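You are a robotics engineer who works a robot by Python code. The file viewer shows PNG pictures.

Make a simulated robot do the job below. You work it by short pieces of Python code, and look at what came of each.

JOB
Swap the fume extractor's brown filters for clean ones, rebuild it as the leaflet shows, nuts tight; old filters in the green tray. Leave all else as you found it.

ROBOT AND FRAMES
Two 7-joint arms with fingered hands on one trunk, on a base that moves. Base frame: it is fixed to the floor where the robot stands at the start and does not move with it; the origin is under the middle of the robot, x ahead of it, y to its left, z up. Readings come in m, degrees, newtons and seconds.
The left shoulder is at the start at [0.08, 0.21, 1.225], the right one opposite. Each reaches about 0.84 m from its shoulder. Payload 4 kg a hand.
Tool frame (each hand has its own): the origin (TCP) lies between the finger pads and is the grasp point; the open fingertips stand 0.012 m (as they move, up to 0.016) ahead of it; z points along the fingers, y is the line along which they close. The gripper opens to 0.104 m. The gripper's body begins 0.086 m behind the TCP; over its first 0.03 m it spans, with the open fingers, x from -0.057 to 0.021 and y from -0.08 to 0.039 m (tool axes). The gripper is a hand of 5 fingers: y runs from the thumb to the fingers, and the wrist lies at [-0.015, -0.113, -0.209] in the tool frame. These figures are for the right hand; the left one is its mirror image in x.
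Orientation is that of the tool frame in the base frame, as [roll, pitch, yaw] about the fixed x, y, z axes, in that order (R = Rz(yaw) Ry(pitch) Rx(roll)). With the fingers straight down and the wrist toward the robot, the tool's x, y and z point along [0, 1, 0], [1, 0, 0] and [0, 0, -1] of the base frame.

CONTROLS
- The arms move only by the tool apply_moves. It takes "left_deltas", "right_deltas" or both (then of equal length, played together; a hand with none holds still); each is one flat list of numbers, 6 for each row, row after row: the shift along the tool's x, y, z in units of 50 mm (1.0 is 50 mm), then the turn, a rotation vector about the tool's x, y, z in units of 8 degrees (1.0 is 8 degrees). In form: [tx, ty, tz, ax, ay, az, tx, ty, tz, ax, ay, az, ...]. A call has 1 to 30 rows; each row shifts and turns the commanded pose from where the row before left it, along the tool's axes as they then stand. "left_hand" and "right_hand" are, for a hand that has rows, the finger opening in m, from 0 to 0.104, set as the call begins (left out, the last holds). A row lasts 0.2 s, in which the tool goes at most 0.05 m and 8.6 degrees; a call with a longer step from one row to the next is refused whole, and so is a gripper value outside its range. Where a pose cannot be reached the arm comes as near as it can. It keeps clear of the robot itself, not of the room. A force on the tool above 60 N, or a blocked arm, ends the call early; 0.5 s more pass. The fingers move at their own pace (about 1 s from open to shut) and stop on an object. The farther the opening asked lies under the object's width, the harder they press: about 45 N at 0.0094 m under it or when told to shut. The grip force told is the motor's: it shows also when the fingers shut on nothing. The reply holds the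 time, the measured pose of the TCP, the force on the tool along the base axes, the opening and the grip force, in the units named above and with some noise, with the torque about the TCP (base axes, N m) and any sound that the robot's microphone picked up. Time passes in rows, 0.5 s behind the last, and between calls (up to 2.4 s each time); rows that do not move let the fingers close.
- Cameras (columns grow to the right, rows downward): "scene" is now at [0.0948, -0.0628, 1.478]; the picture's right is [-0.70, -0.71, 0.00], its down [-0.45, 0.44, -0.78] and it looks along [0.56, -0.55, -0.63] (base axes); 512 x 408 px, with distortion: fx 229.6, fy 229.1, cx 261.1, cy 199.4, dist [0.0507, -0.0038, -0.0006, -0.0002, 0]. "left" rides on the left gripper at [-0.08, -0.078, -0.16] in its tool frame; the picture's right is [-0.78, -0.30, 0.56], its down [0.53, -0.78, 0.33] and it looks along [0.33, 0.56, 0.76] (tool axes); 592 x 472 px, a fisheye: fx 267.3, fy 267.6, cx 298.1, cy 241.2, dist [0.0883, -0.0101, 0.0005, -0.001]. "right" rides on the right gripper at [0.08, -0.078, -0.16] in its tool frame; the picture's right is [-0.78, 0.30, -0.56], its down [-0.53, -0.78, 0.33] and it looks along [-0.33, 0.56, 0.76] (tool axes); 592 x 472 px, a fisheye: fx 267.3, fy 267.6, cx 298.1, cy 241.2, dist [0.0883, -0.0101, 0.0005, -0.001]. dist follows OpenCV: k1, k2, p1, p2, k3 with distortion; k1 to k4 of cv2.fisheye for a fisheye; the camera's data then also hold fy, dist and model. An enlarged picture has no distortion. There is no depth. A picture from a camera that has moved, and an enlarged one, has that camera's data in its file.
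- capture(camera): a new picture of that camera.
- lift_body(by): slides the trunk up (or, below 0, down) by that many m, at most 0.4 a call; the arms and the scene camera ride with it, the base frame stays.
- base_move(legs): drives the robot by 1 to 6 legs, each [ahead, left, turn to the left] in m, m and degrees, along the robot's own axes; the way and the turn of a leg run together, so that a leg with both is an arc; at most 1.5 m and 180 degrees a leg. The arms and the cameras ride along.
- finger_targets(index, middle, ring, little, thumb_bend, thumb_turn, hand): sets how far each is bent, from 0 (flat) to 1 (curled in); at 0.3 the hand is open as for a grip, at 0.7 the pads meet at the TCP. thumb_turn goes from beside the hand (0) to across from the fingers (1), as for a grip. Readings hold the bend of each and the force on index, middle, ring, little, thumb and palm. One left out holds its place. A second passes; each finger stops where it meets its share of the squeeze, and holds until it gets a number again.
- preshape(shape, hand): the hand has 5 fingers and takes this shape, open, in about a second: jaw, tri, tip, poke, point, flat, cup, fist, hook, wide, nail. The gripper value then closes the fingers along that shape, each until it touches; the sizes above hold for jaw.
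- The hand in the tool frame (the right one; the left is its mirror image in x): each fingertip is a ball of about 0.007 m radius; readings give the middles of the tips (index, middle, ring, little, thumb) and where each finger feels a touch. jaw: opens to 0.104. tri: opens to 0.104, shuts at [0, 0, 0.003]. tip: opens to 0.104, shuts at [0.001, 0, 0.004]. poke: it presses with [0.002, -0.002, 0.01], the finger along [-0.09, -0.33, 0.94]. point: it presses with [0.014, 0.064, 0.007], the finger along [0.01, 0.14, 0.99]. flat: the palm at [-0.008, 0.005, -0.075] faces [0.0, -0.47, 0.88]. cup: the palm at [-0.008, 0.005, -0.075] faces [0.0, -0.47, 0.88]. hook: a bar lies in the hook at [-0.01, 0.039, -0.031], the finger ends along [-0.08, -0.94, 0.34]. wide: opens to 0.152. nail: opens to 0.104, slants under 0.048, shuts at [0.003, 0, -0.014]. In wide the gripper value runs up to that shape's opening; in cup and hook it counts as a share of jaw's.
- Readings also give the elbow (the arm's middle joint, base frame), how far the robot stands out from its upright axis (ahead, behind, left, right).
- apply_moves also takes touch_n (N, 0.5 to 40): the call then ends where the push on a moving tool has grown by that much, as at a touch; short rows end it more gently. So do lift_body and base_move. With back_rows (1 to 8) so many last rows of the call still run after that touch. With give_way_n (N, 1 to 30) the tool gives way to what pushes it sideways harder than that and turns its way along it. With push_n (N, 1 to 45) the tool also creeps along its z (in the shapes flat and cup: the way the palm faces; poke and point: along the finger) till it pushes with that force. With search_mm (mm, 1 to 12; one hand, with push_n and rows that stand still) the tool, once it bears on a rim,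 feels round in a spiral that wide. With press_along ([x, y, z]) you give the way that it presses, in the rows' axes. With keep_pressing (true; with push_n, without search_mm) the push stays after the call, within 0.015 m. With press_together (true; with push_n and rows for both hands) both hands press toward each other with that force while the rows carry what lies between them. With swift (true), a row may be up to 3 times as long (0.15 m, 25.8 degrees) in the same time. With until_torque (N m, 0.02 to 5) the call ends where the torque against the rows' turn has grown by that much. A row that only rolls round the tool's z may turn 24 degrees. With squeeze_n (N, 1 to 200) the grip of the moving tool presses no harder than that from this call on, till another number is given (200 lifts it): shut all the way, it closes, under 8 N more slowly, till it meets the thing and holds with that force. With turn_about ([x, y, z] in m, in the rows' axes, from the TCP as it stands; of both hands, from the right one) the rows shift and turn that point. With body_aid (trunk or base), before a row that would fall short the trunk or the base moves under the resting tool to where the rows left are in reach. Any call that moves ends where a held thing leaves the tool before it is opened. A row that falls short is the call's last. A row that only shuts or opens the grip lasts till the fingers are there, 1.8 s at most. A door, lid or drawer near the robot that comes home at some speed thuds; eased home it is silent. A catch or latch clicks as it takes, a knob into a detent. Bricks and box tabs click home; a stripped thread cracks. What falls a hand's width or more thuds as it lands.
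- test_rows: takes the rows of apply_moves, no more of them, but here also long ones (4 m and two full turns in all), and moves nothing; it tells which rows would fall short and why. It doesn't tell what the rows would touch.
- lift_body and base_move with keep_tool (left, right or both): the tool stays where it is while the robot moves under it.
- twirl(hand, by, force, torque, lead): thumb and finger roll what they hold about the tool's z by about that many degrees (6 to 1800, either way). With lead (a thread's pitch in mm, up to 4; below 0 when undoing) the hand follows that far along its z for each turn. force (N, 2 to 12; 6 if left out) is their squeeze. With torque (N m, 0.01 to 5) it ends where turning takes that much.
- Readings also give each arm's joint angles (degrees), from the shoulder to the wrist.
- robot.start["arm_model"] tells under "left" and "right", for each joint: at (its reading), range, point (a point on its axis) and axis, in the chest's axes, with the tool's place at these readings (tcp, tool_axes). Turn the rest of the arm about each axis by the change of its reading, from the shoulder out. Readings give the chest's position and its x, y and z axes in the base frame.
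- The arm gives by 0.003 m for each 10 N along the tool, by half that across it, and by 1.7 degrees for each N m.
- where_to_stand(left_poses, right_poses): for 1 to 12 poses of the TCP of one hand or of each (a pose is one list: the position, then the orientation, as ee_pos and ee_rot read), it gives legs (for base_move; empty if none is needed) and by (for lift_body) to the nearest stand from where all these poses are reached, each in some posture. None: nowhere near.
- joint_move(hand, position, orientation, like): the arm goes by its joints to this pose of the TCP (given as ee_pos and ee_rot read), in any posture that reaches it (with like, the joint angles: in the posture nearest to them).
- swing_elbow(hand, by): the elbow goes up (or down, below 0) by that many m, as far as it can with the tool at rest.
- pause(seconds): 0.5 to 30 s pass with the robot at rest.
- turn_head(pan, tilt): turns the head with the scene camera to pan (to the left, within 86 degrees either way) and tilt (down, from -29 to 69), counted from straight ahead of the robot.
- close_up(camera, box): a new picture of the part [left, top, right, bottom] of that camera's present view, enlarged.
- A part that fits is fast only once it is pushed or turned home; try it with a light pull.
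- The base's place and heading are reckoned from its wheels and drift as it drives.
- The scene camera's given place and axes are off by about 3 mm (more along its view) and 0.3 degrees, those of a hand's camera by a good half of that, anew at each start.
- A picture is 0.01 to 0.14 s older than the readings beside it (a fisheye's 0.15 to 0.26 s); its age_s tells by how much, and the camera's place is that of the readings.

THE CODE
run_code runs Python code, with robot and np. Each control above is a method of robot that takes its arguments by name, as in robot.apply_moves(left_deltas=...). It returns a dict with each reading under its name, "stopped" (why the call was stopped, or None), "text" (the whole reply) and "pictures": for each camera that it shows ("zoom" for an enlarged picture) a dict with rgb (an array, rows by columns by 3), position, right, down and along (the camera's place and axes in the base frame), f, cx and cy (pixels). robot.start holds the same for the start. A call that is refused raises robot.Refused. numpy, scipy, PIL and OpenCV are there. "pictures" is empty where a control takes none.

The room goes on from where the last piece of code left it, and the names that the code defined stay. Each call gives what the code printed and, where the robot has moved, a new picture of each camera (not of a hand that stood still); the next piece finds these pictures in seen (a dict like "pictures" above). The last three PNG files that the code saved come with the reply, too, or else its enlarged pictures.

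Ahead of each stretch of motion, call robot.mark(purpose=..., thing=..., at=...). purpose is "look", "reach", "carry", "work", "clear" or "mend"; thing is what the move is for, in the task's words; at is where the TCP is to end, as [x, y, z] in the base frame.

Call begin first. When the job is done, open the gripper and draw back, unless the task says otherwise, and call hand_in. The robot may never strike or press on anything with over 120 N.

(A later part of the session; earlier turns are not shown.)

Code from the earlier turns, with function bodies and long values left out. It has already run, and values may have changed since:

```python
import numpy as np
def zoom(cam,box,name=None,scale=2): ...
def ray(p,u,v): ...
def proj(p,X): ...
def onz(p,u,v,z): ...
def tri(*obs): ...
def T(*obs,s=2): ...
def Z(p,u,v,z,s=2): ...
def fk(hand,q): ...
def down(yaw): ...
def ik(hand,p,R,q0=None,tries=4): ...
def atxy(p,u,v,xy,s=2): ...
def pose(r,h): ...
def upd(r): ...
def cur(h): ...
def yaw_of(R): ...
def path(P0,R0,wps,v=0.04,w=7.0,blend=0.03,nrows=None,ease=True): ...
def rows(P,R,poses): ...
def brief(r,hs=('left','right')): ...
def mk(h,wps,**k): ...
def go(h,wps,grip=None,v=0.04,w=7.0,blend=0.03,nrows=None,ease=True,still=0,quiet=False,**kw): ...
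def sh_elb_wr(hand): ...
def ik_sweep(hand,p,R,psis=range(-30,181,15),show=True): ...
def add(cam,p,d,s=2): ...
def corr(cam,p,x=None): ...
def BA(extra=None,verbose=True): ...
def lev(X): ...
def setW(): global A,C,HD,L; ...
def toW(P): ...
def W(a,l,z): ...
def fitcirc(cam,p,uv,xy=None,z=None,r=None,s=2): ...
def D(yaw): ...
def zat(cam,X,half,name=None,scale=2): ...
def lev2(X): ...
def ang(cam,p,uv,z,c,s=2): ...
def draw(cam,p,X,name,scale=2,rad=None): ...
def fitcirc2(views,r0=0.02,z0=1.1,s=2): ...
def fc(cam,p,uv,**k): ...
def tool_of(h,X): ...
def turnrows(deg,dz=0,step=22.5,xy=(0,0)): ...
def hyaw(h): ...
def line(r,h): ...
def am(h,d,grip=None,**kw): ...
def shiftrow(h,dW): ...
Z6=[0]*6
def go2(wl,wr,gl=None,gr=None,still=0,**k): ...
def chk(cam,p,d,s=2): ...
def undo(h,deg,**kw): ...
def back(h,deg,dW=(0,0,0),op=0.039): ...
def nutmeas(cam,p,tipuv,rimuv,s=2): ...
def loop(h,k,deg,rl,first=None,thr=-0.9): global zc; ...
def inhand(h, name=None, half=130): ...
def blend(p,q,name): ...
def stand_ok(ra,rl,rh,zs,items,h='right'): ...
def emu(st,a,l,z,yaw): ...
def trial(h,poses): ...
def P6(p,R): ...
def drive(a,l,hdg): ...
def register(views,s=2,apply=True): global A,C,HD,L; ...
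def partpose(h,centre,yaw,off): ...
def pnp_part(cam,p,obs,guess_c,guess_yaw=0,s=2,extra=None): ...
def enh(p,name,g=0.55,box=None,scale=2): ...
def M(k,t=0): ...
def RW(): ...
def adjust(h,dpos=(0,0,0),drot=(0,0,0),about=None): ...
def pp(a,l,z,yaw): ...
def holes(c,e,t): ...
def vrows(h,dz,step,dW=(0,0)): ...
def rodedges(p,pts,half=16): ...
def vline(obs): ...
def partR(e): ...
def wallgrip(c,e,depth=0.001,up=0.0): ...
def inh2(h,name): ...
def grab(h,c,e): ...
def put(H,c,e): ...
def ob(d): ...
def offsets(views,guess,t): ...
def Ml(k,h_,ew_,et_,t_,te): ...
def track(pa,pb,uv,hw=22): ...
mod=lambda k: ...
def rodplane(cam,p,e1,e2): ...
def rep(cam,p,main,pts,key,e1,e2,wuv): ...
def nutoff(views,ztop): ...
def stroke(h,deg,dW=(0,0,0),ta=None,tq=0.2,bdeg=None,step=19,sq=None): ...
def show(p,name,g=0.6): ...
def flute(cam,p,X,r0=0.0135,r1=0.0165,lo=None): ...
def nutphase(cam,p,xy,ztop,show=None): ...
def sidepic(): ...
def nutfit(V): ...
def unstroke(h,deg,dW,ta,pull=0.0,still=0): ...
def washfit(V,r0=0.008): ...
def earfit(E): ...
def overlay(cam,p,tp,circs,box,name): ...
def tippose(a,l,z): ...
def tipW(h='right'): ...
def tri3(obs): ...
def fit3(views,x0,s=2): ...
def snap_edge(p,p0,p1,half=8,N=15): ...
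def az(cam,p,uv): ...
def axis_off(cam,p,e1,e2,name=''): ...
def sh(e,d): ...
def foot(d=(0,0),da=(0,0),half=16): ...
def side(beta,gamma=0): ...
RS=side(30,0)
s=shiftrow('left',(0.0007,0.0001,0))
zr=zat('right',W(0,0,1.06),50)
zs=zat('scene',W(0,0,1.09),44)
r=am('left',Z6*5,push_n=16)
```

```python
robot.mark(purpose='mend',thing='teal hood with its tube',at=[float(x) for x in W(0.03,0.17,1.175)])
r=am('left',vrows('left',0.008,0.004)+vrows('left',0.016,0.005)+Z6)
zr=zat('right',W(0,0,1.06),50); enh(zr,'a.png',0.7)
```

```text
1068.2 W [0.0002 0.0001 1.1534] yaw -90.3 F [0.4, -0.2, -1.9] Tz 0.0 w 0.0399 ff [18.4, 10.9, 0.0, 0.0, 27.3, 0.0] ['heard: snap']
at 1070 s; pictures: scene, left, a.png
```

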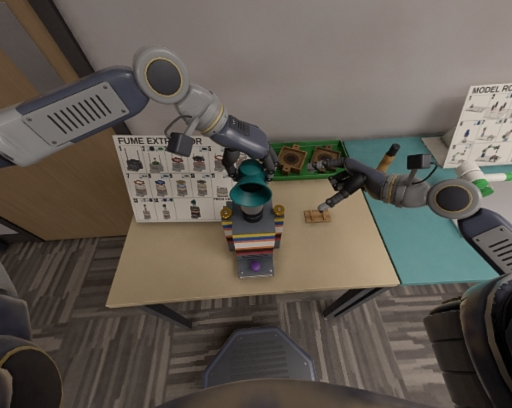

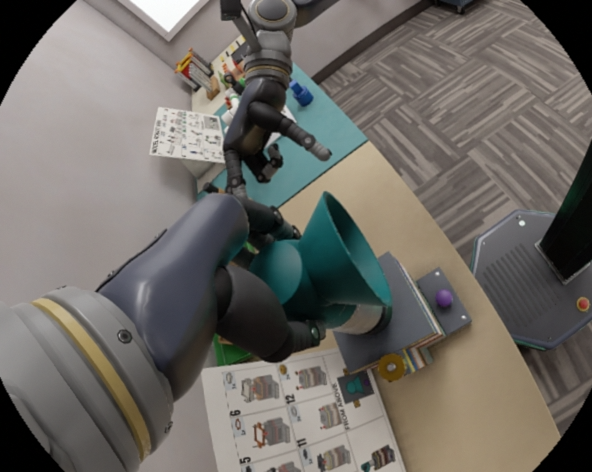

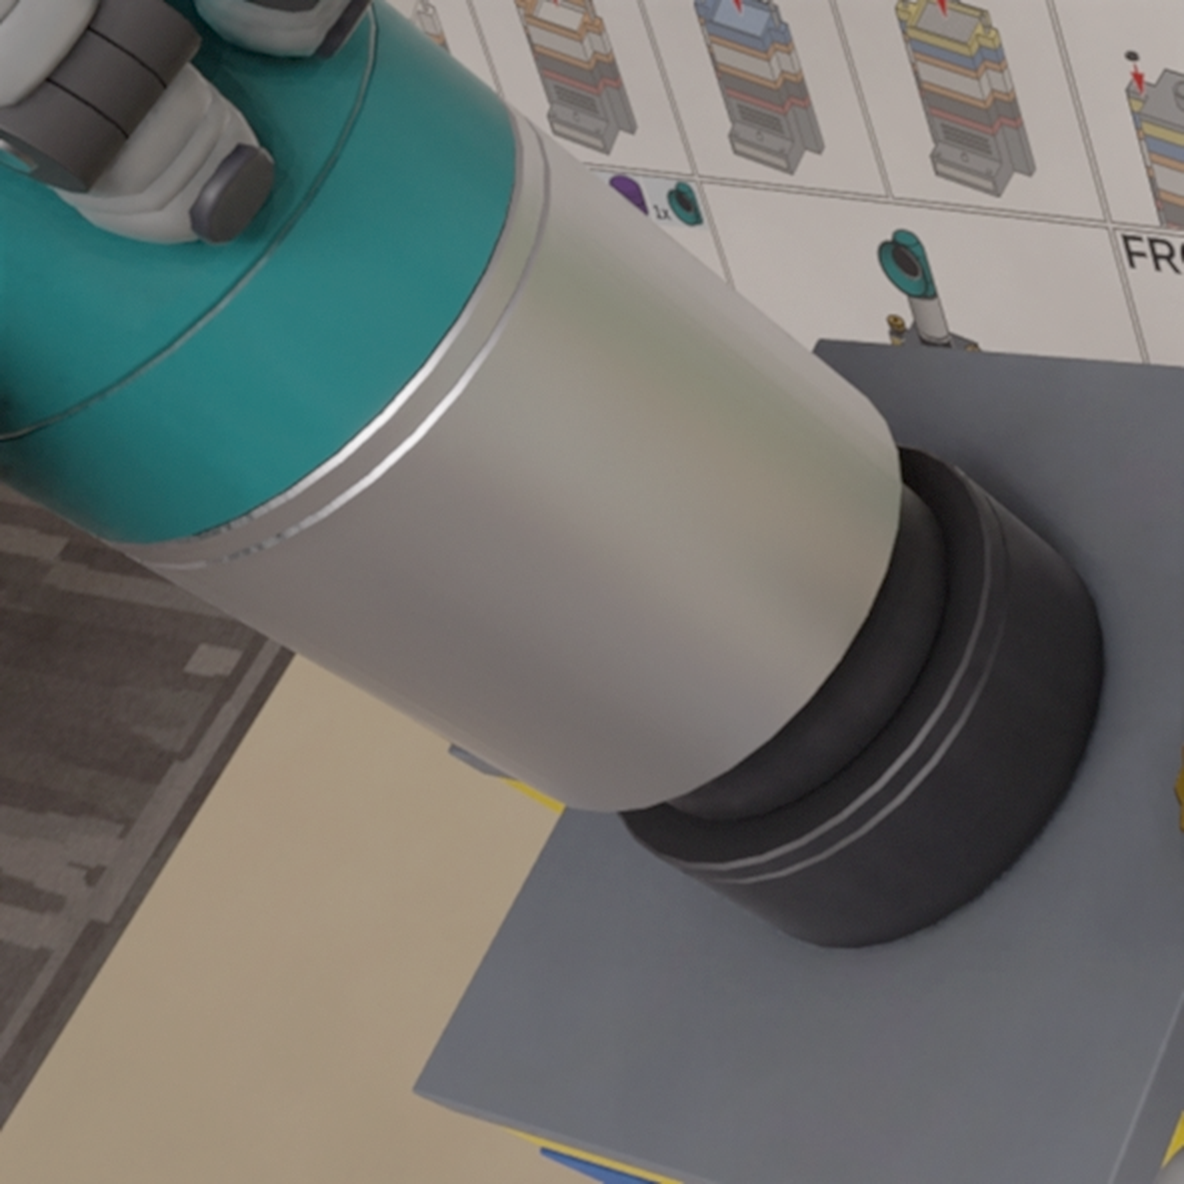

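```python
robot.mark(purpose='mend',thing='teal hood with its tube',at=[float(x) for x in W(0.0,0.0,1.138)])
r=am('left',vrows('left',-0.003,0.0015,(-0.0005,0))+vrows('left',-0.014,0.003),touch_n=3)
print(r['left_ee_rot'])
zr=zat('right',W(0,0,1.06),50); enh(zr,'a.png',0.7)
zs=zat('scene',W(0,0,1.045),20); enh(zs,'b.png',0.7)
```

```text
1073.9 W [ 0.0007 -0.0006  1.138 ] yaw -90.3 F [0.0, -0.3, -0.1] Tz -0.01 w 0.0399 ff [18.2, 11.3, 0.0, 0.1, 27.5, 0.0] ["stopped in row 7 (left hand): the force on the tool changed by as much as was asked; the commanded pose now lies on the row's line, as far along as the tool got"]
[179.9, 0.0, -18.6]
at 1078 s; pictures: scene, left, a.png, b.png
```

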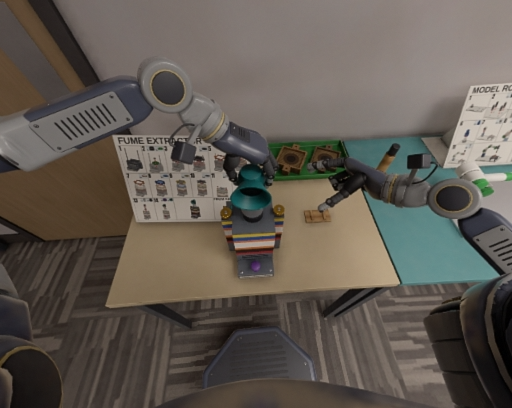

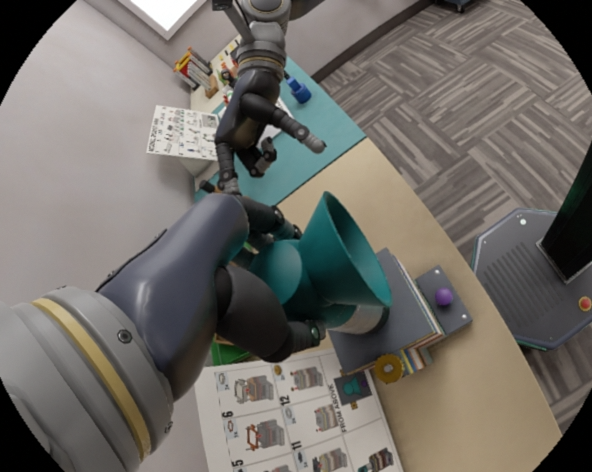

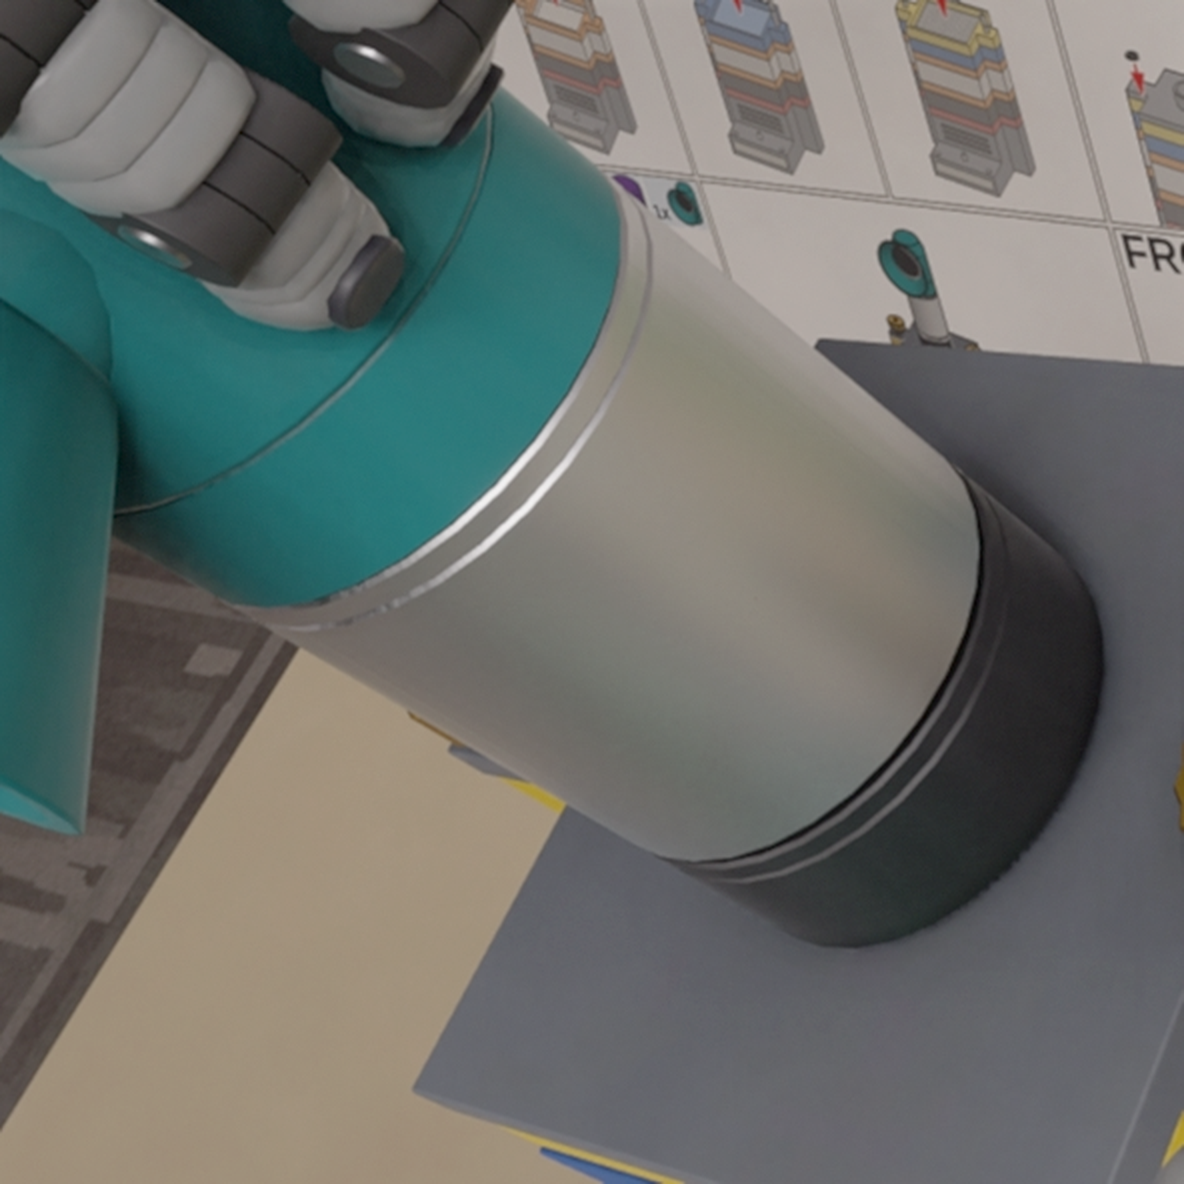

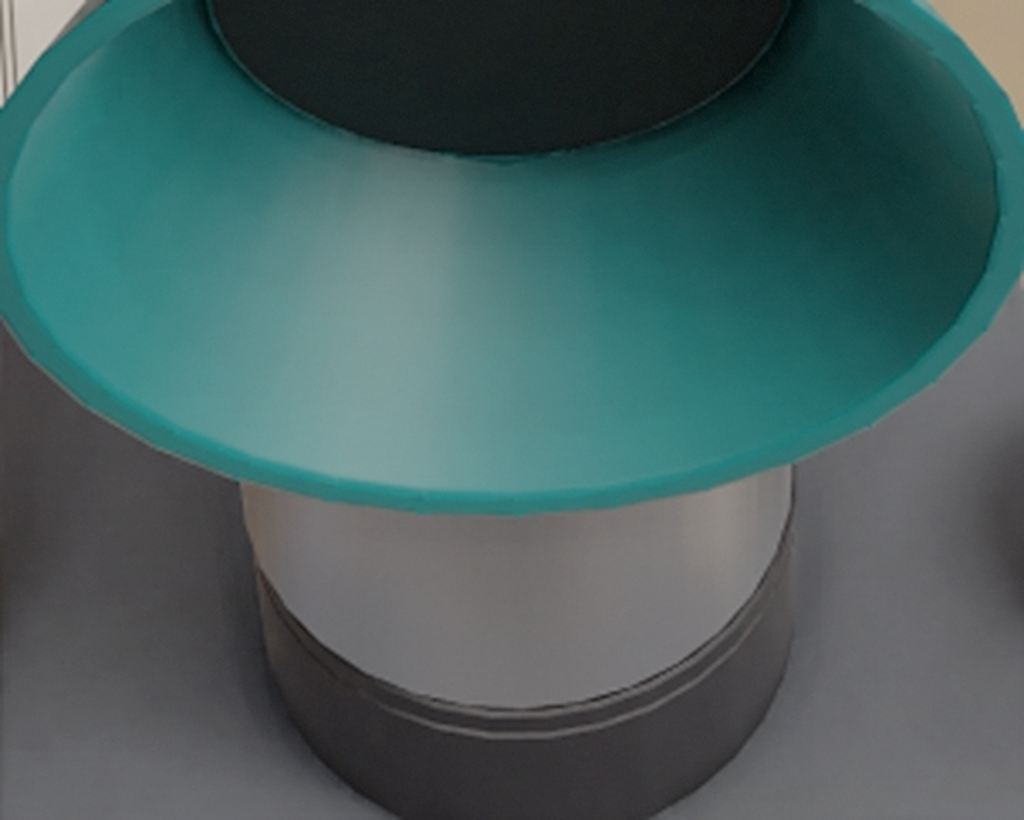

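```python
zs=zat('scene',W(-0.02,0,1.12),44,'b.png')
ihL=inhand('left','a.png',110)
zr=zat('right',W(-0.03,0,1.14),60,'c.png')
```

```text
at 1084 s; pictures: b.png, a.png, c.png
```

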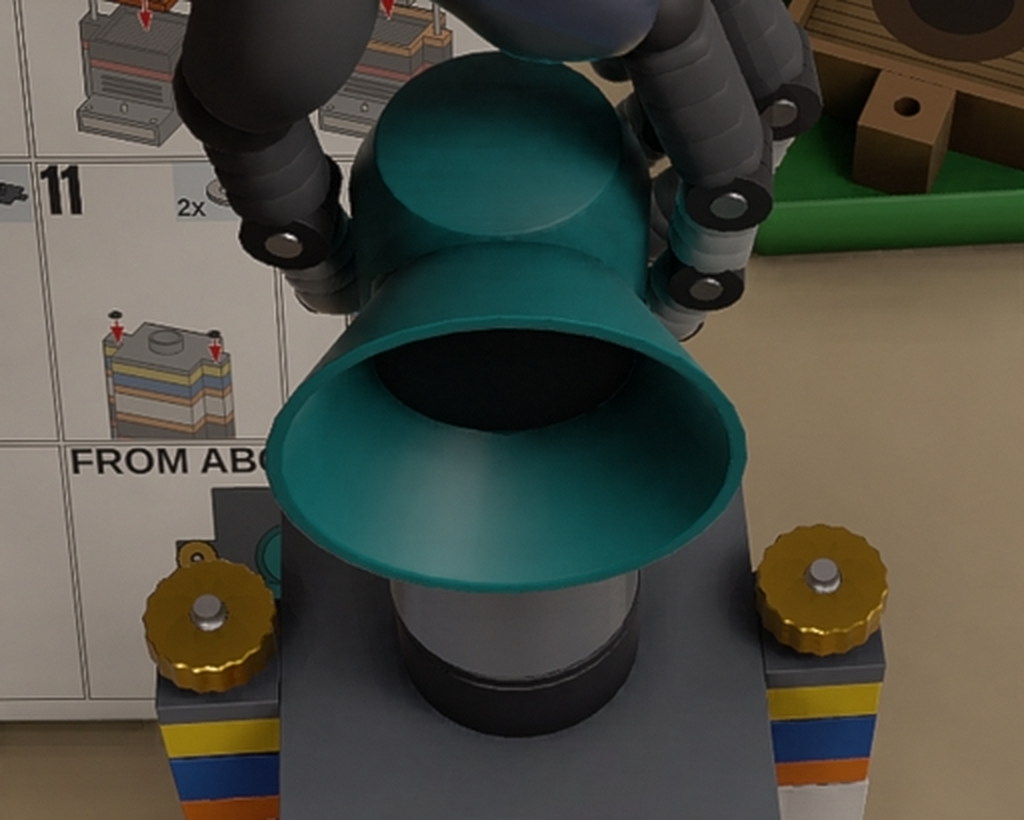

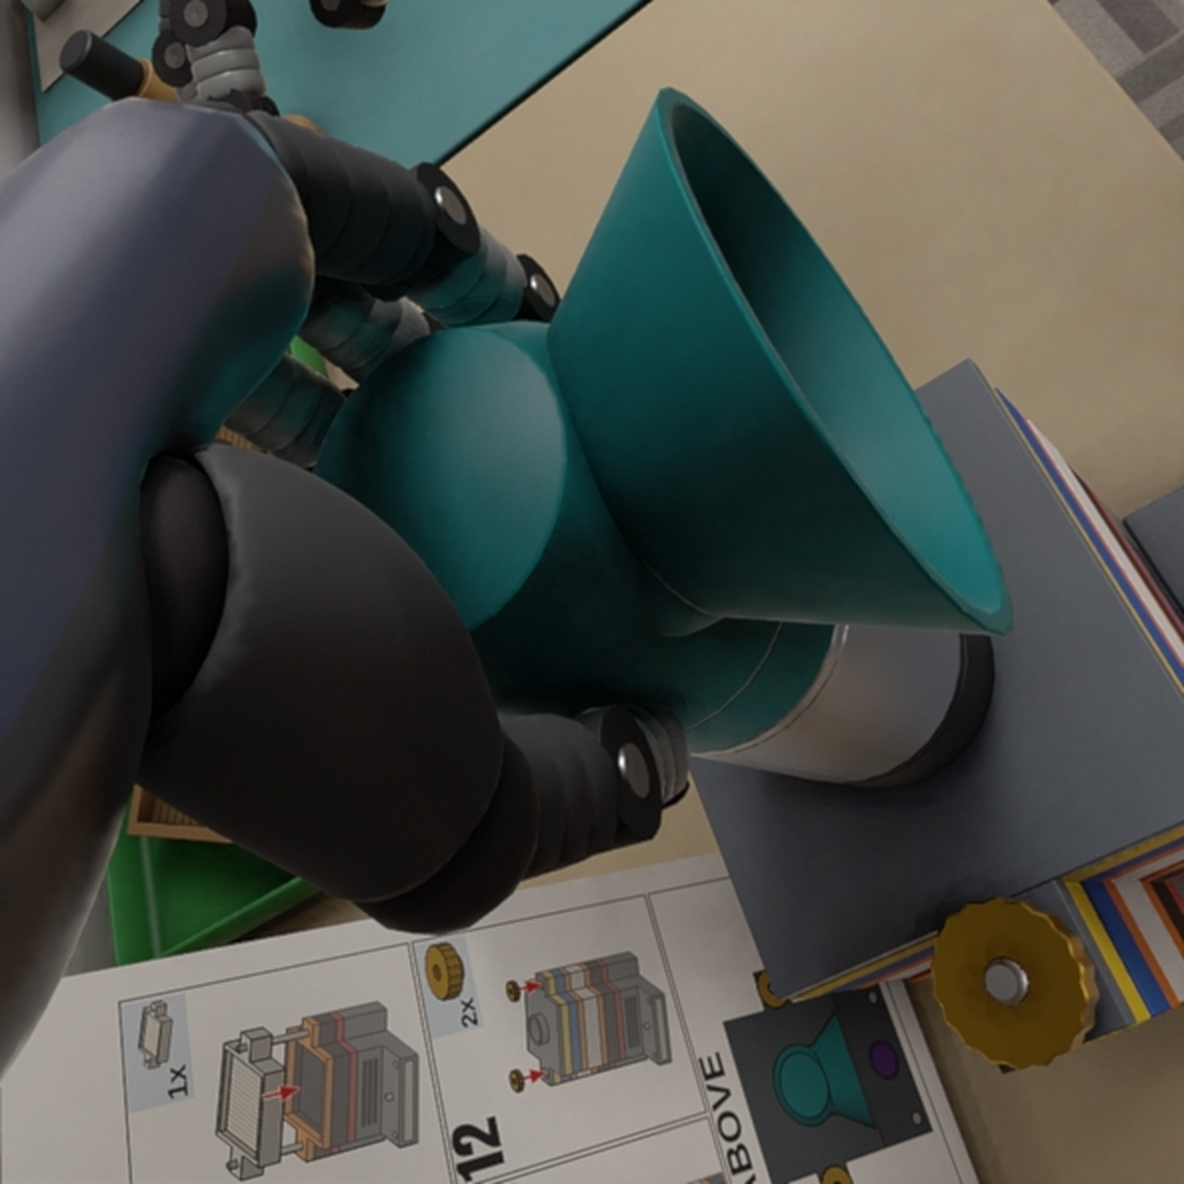

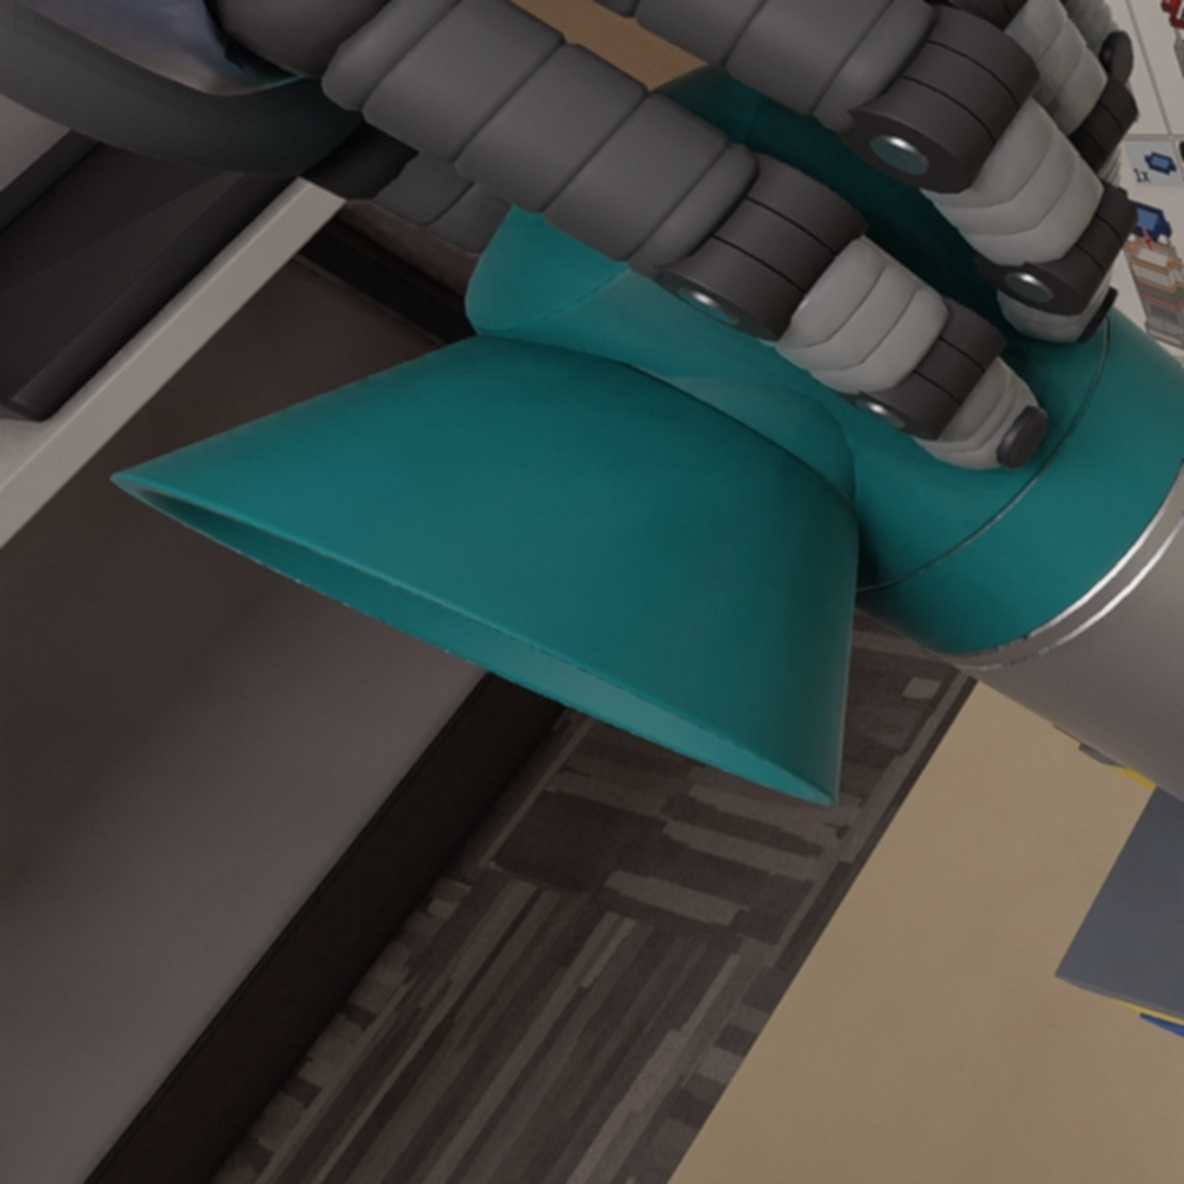

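```python
bS=[(267,460),(285,410),(335,360),(420,327),(510,317),(620,328),(700,368),(746,445),(730,505),(660,560),(510,591),(380,572),(295,523)]
bL=[(668,88),(662,115),(700,230),(790,400),(890,545),(960,612),(1005,632),(1013,605),(985,530),(920,400),(830,255),(740,140)]
bR=[(111,478),(833,803),(700,758),(490,670),(300,582)]
x,e=fit3([('left',ihL,bL),('scene',zs,bS),('right',zr,bR)],[-0.052,0.0,1.148,0.0,0,0.042]); print(x[:3],np.degrees(x[3:5]),x[5],e)
x,e=fit3([('left',ihL,bL),('scene',zs,bS)],[-0.052,0.0,1.148,0.0,0,0.042]); print(x[:3],np.degrees(x[3:5]),x[5],e)
tS=[(376,165),(395,105),(440,66),(500,52),(590,85),(620,150),(590,205),(500,235),(410,212)]
x,e=fitcirc('scene',zs,tS,z=1.172); print(toW(x[:3]),x[3],e)
for uv in [(208,607),(824,572)]:
    o,d=ray(corr('scene',zs),(uv[0]+.5)/2-.5,(uv[1]+.5)/2-.5); print(toW(o+d*(1.0265-o[2])/d[2]))
```

```text
[-0.0531  0.0001  1.1495] [-1.9559  0.2291] 0.04170526443901238 0.0011587044160879688
[-0.0537  0.0002  1.1503] [-1.5379 -0.0909] 0.04145376371405443 0.0005117860808983898
[ 0.0014 -0.0008  1.172 ] 0.021782160562366166 0.0008026396937889056
[-0.0012  0.0687  1.0265]
[-0.0002 -0.0688  1.0265]
at 1084 s; pictures: none, as the robot has not moved
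```

```python
LP=W(0.02,0.19,1.17)
robot.mark(purpose='clear',thing='teal hood',at=[float(x) for x in LP])
r=am('left',Z6*3,grip=0.08)
r=go('left',[(W(0.0007,-0.0005,1.207),D(-90.3)),(W(0.012,0.12,1.207),D(-90.3)),(LP,D(-90.3))],v=0.035,blend=0.012)
G=W(-0.0005,-0.002,1.069)
robot.mark(purpose='reach',thing='silver tube',at=[float(x) for x in G])
print(trial('right',[(G,RS)]))
r=go('right',[(W(-0.0005,-0.04,1.082),RS)],grip=0.082,v=0.03,still=1)
zr=inhand('right','a.png',130)
zs=zat('scene',W(0,-0.03,1.07),44,'b.png')
zl=zat('left',W(0,-0.02,1.07),70,'c.png')
```

```text
1086.8 W [-0.0004 -0.0004  1.1388] yaw -90.3 F [0.0, -0.1, -0.5] Tz 0.03 w 0.0803 ff [0.0, 0.0, 0.1, 0.0, 0.0, 0.0] 
t 1090.2 stopped: None
  left pos [ 0.6321 -0.4065  1.1678] ('W', array([0.0204, 0.1894, 1.1678])) rot [179.9, 0.0, -18.6] F [0.4, -0.4, 1.0] T [0.01, 0.03, -0.01] w 0.0803 g 0.0 ff [0.2, 0.0, 0.0, 0.1, 0.1, 0.1] q [54.4, 89.7, -72.4, 88.9, 120.0, -85.9, -53.7]
  note: left joints allow a turn about the tool's z of: [80.0, -50.0]
every row is in reach
right 
t 1093.1 stopped: None
  right pos [ 0.5414 -0.6169  1.0818] ('W', array([ 0.0002, -0.0388,  1.0818])) rot [179.7, -60.1, 72.2] F [0.2, -0.2, -0.1] T [0.01, -0.02, 0.01] w 0.0822 g 0.0 ff [0.0, 0.0, 0.1, 0.1, 0.0, 0.0] q [81.1, 53.1, -104.7, 122.1, 59.7, -32.2, 61.8]
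  note: right joints allow a turn about the tool's z of: [130.0, -10.0]
at 1093 s; pictures: scene, right, left, a.png, b.png, c.png
```

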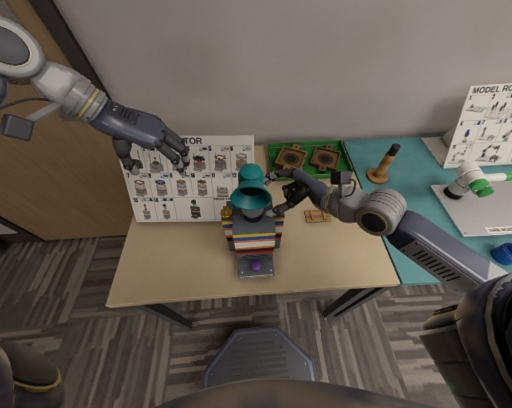

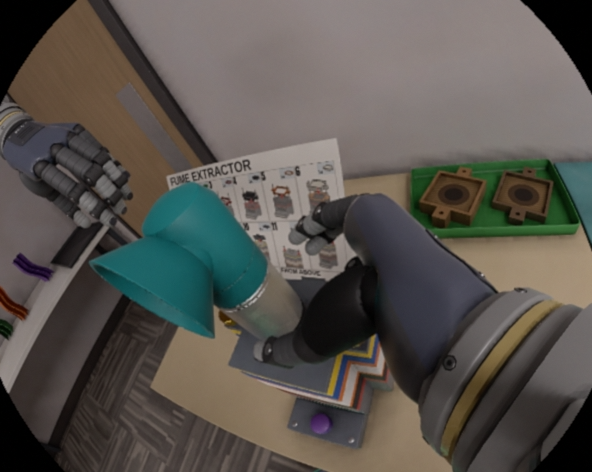

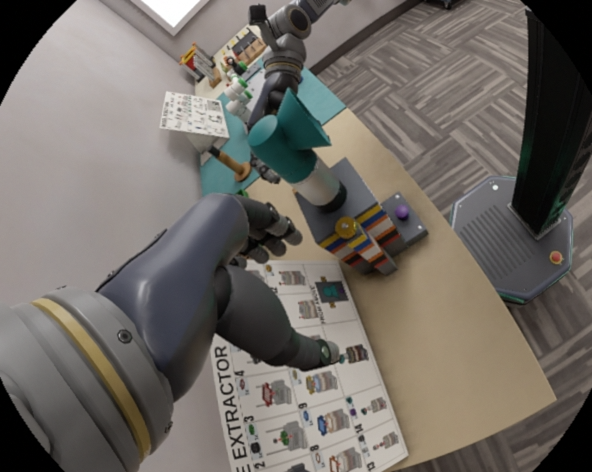

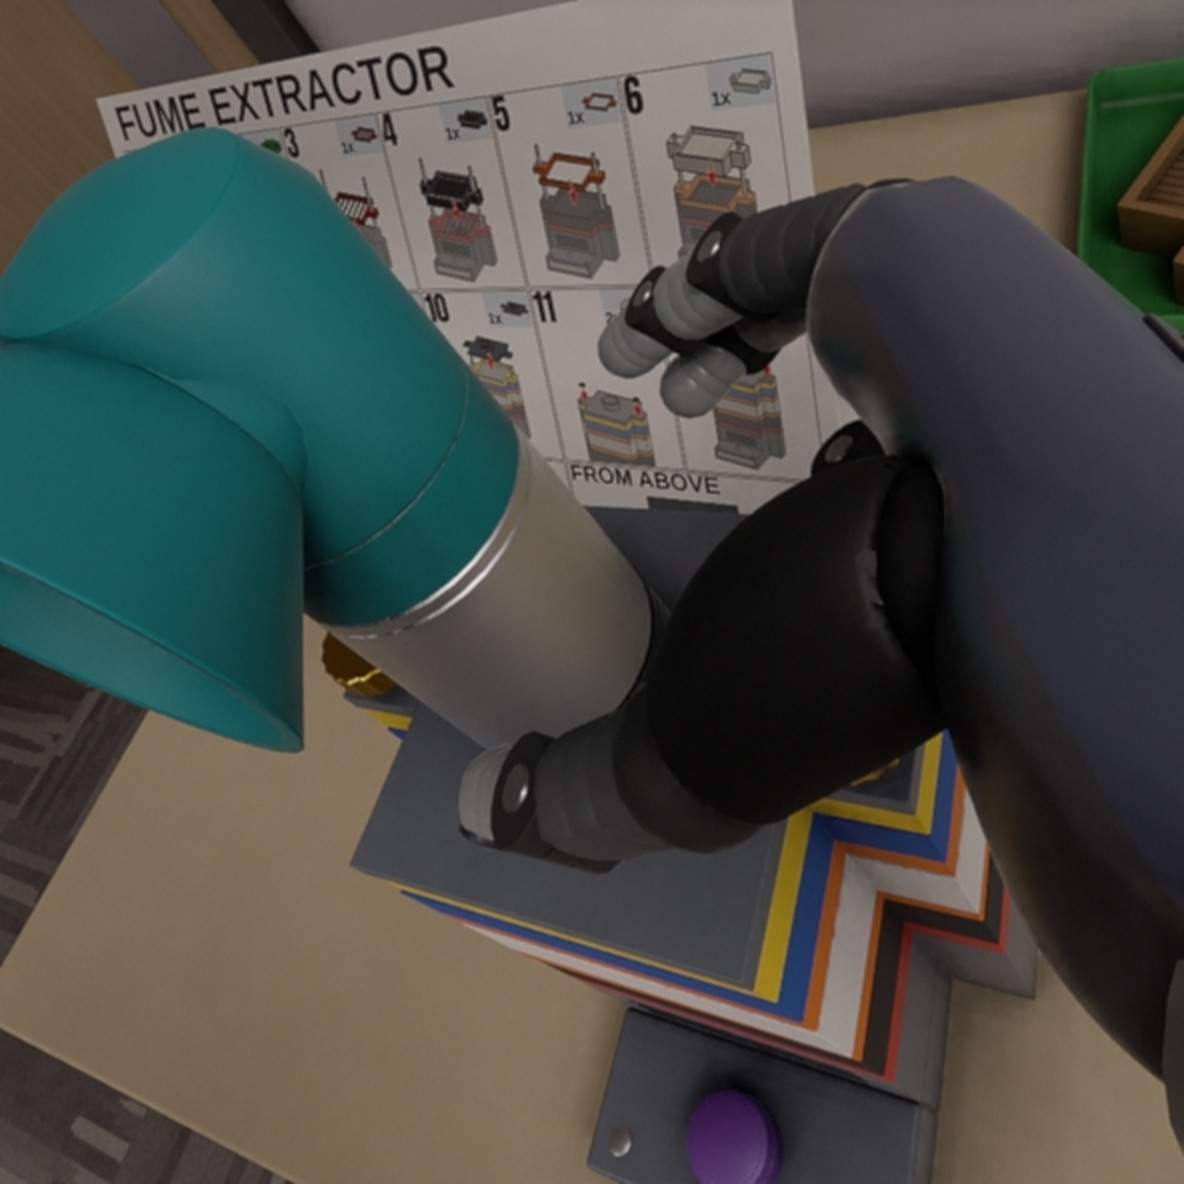

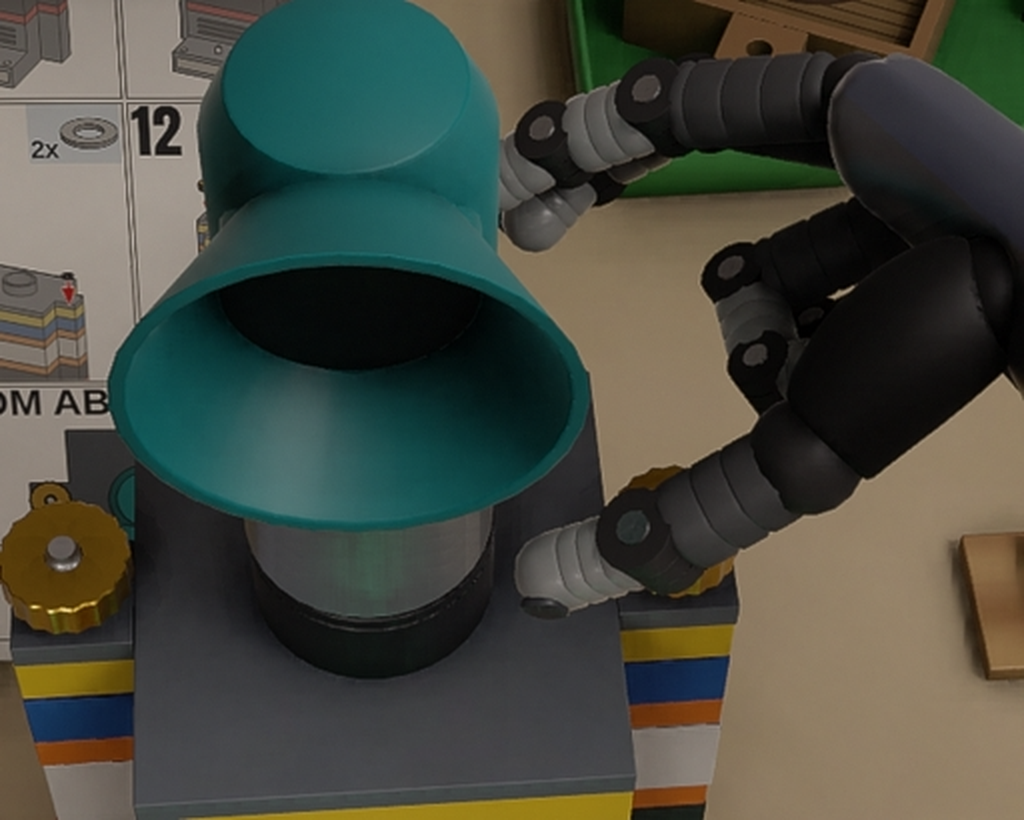

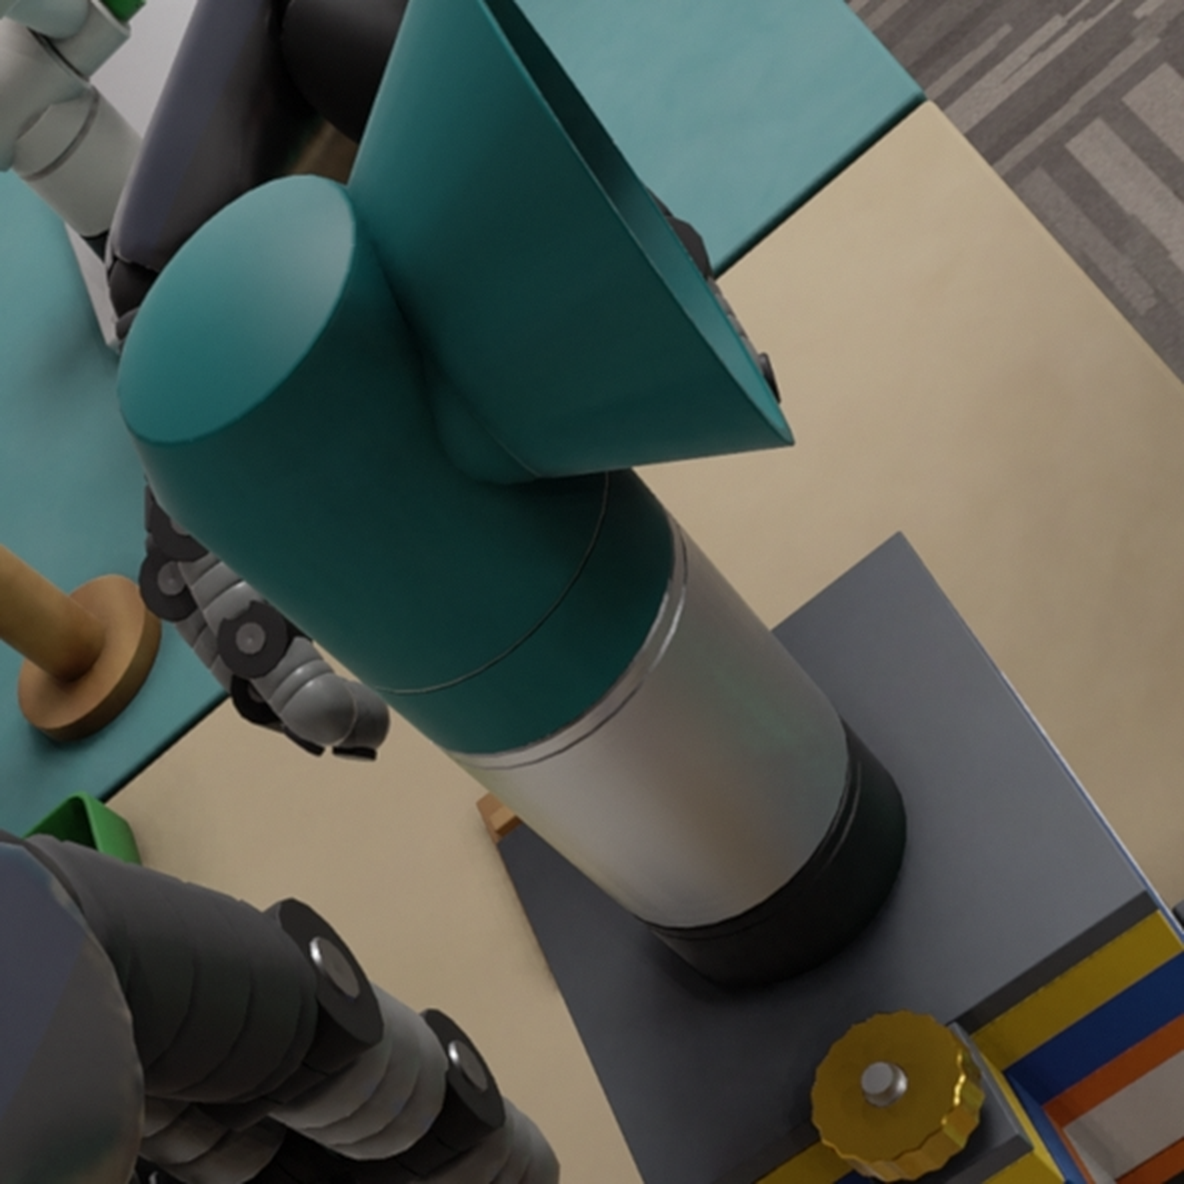

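```python
t=axis_off('right',zr,((550,466),(630,563)),((365,660),(465,734)),'tube')
da=t[0]/t[1][0]; print('tube a by right cam (l=0):',da)
G=W(da+0.001,-0.003,1.069)
r=go('right',[(G,RS)],v=0.015,still=1)
zr=inhand('right','a.png',130)
zl=zat('left',W(0,-0.02,1.06),60,'c.png')
zs=zat('scene',W(0,-0.03,1.06),36,'b.png')
```

```text
tube right off 0.45 mm along [-0.88  0.48] r 27.67 z 1.058 1.059 0.25 0.25
tube a by right cam (l=0): -0.000514128711656616
t 1094.5 stopped: None
  right pos [ 0.5528 -0.5831  1.0698] ('W', array([ 0.0005, -0.0031,  1.0698])) rot [180.0, -60.0, 71.4] F [0.1, -1.0, -0.7] T [-0.02, -0.01, 0.03] w 0.0832 g 0.0 ff [0.0, 0.1, 0.0, 0.1, 0.1, 0.1] q [76.3, 44.3, -105.2, 121.2, 45.6, -35.8, 68.7]
  note: right joints allow a turn about the tool's z of: [120.0, -230.0]
at 1095 s; pictures: scene, right, a.png, c.png, b.png
```

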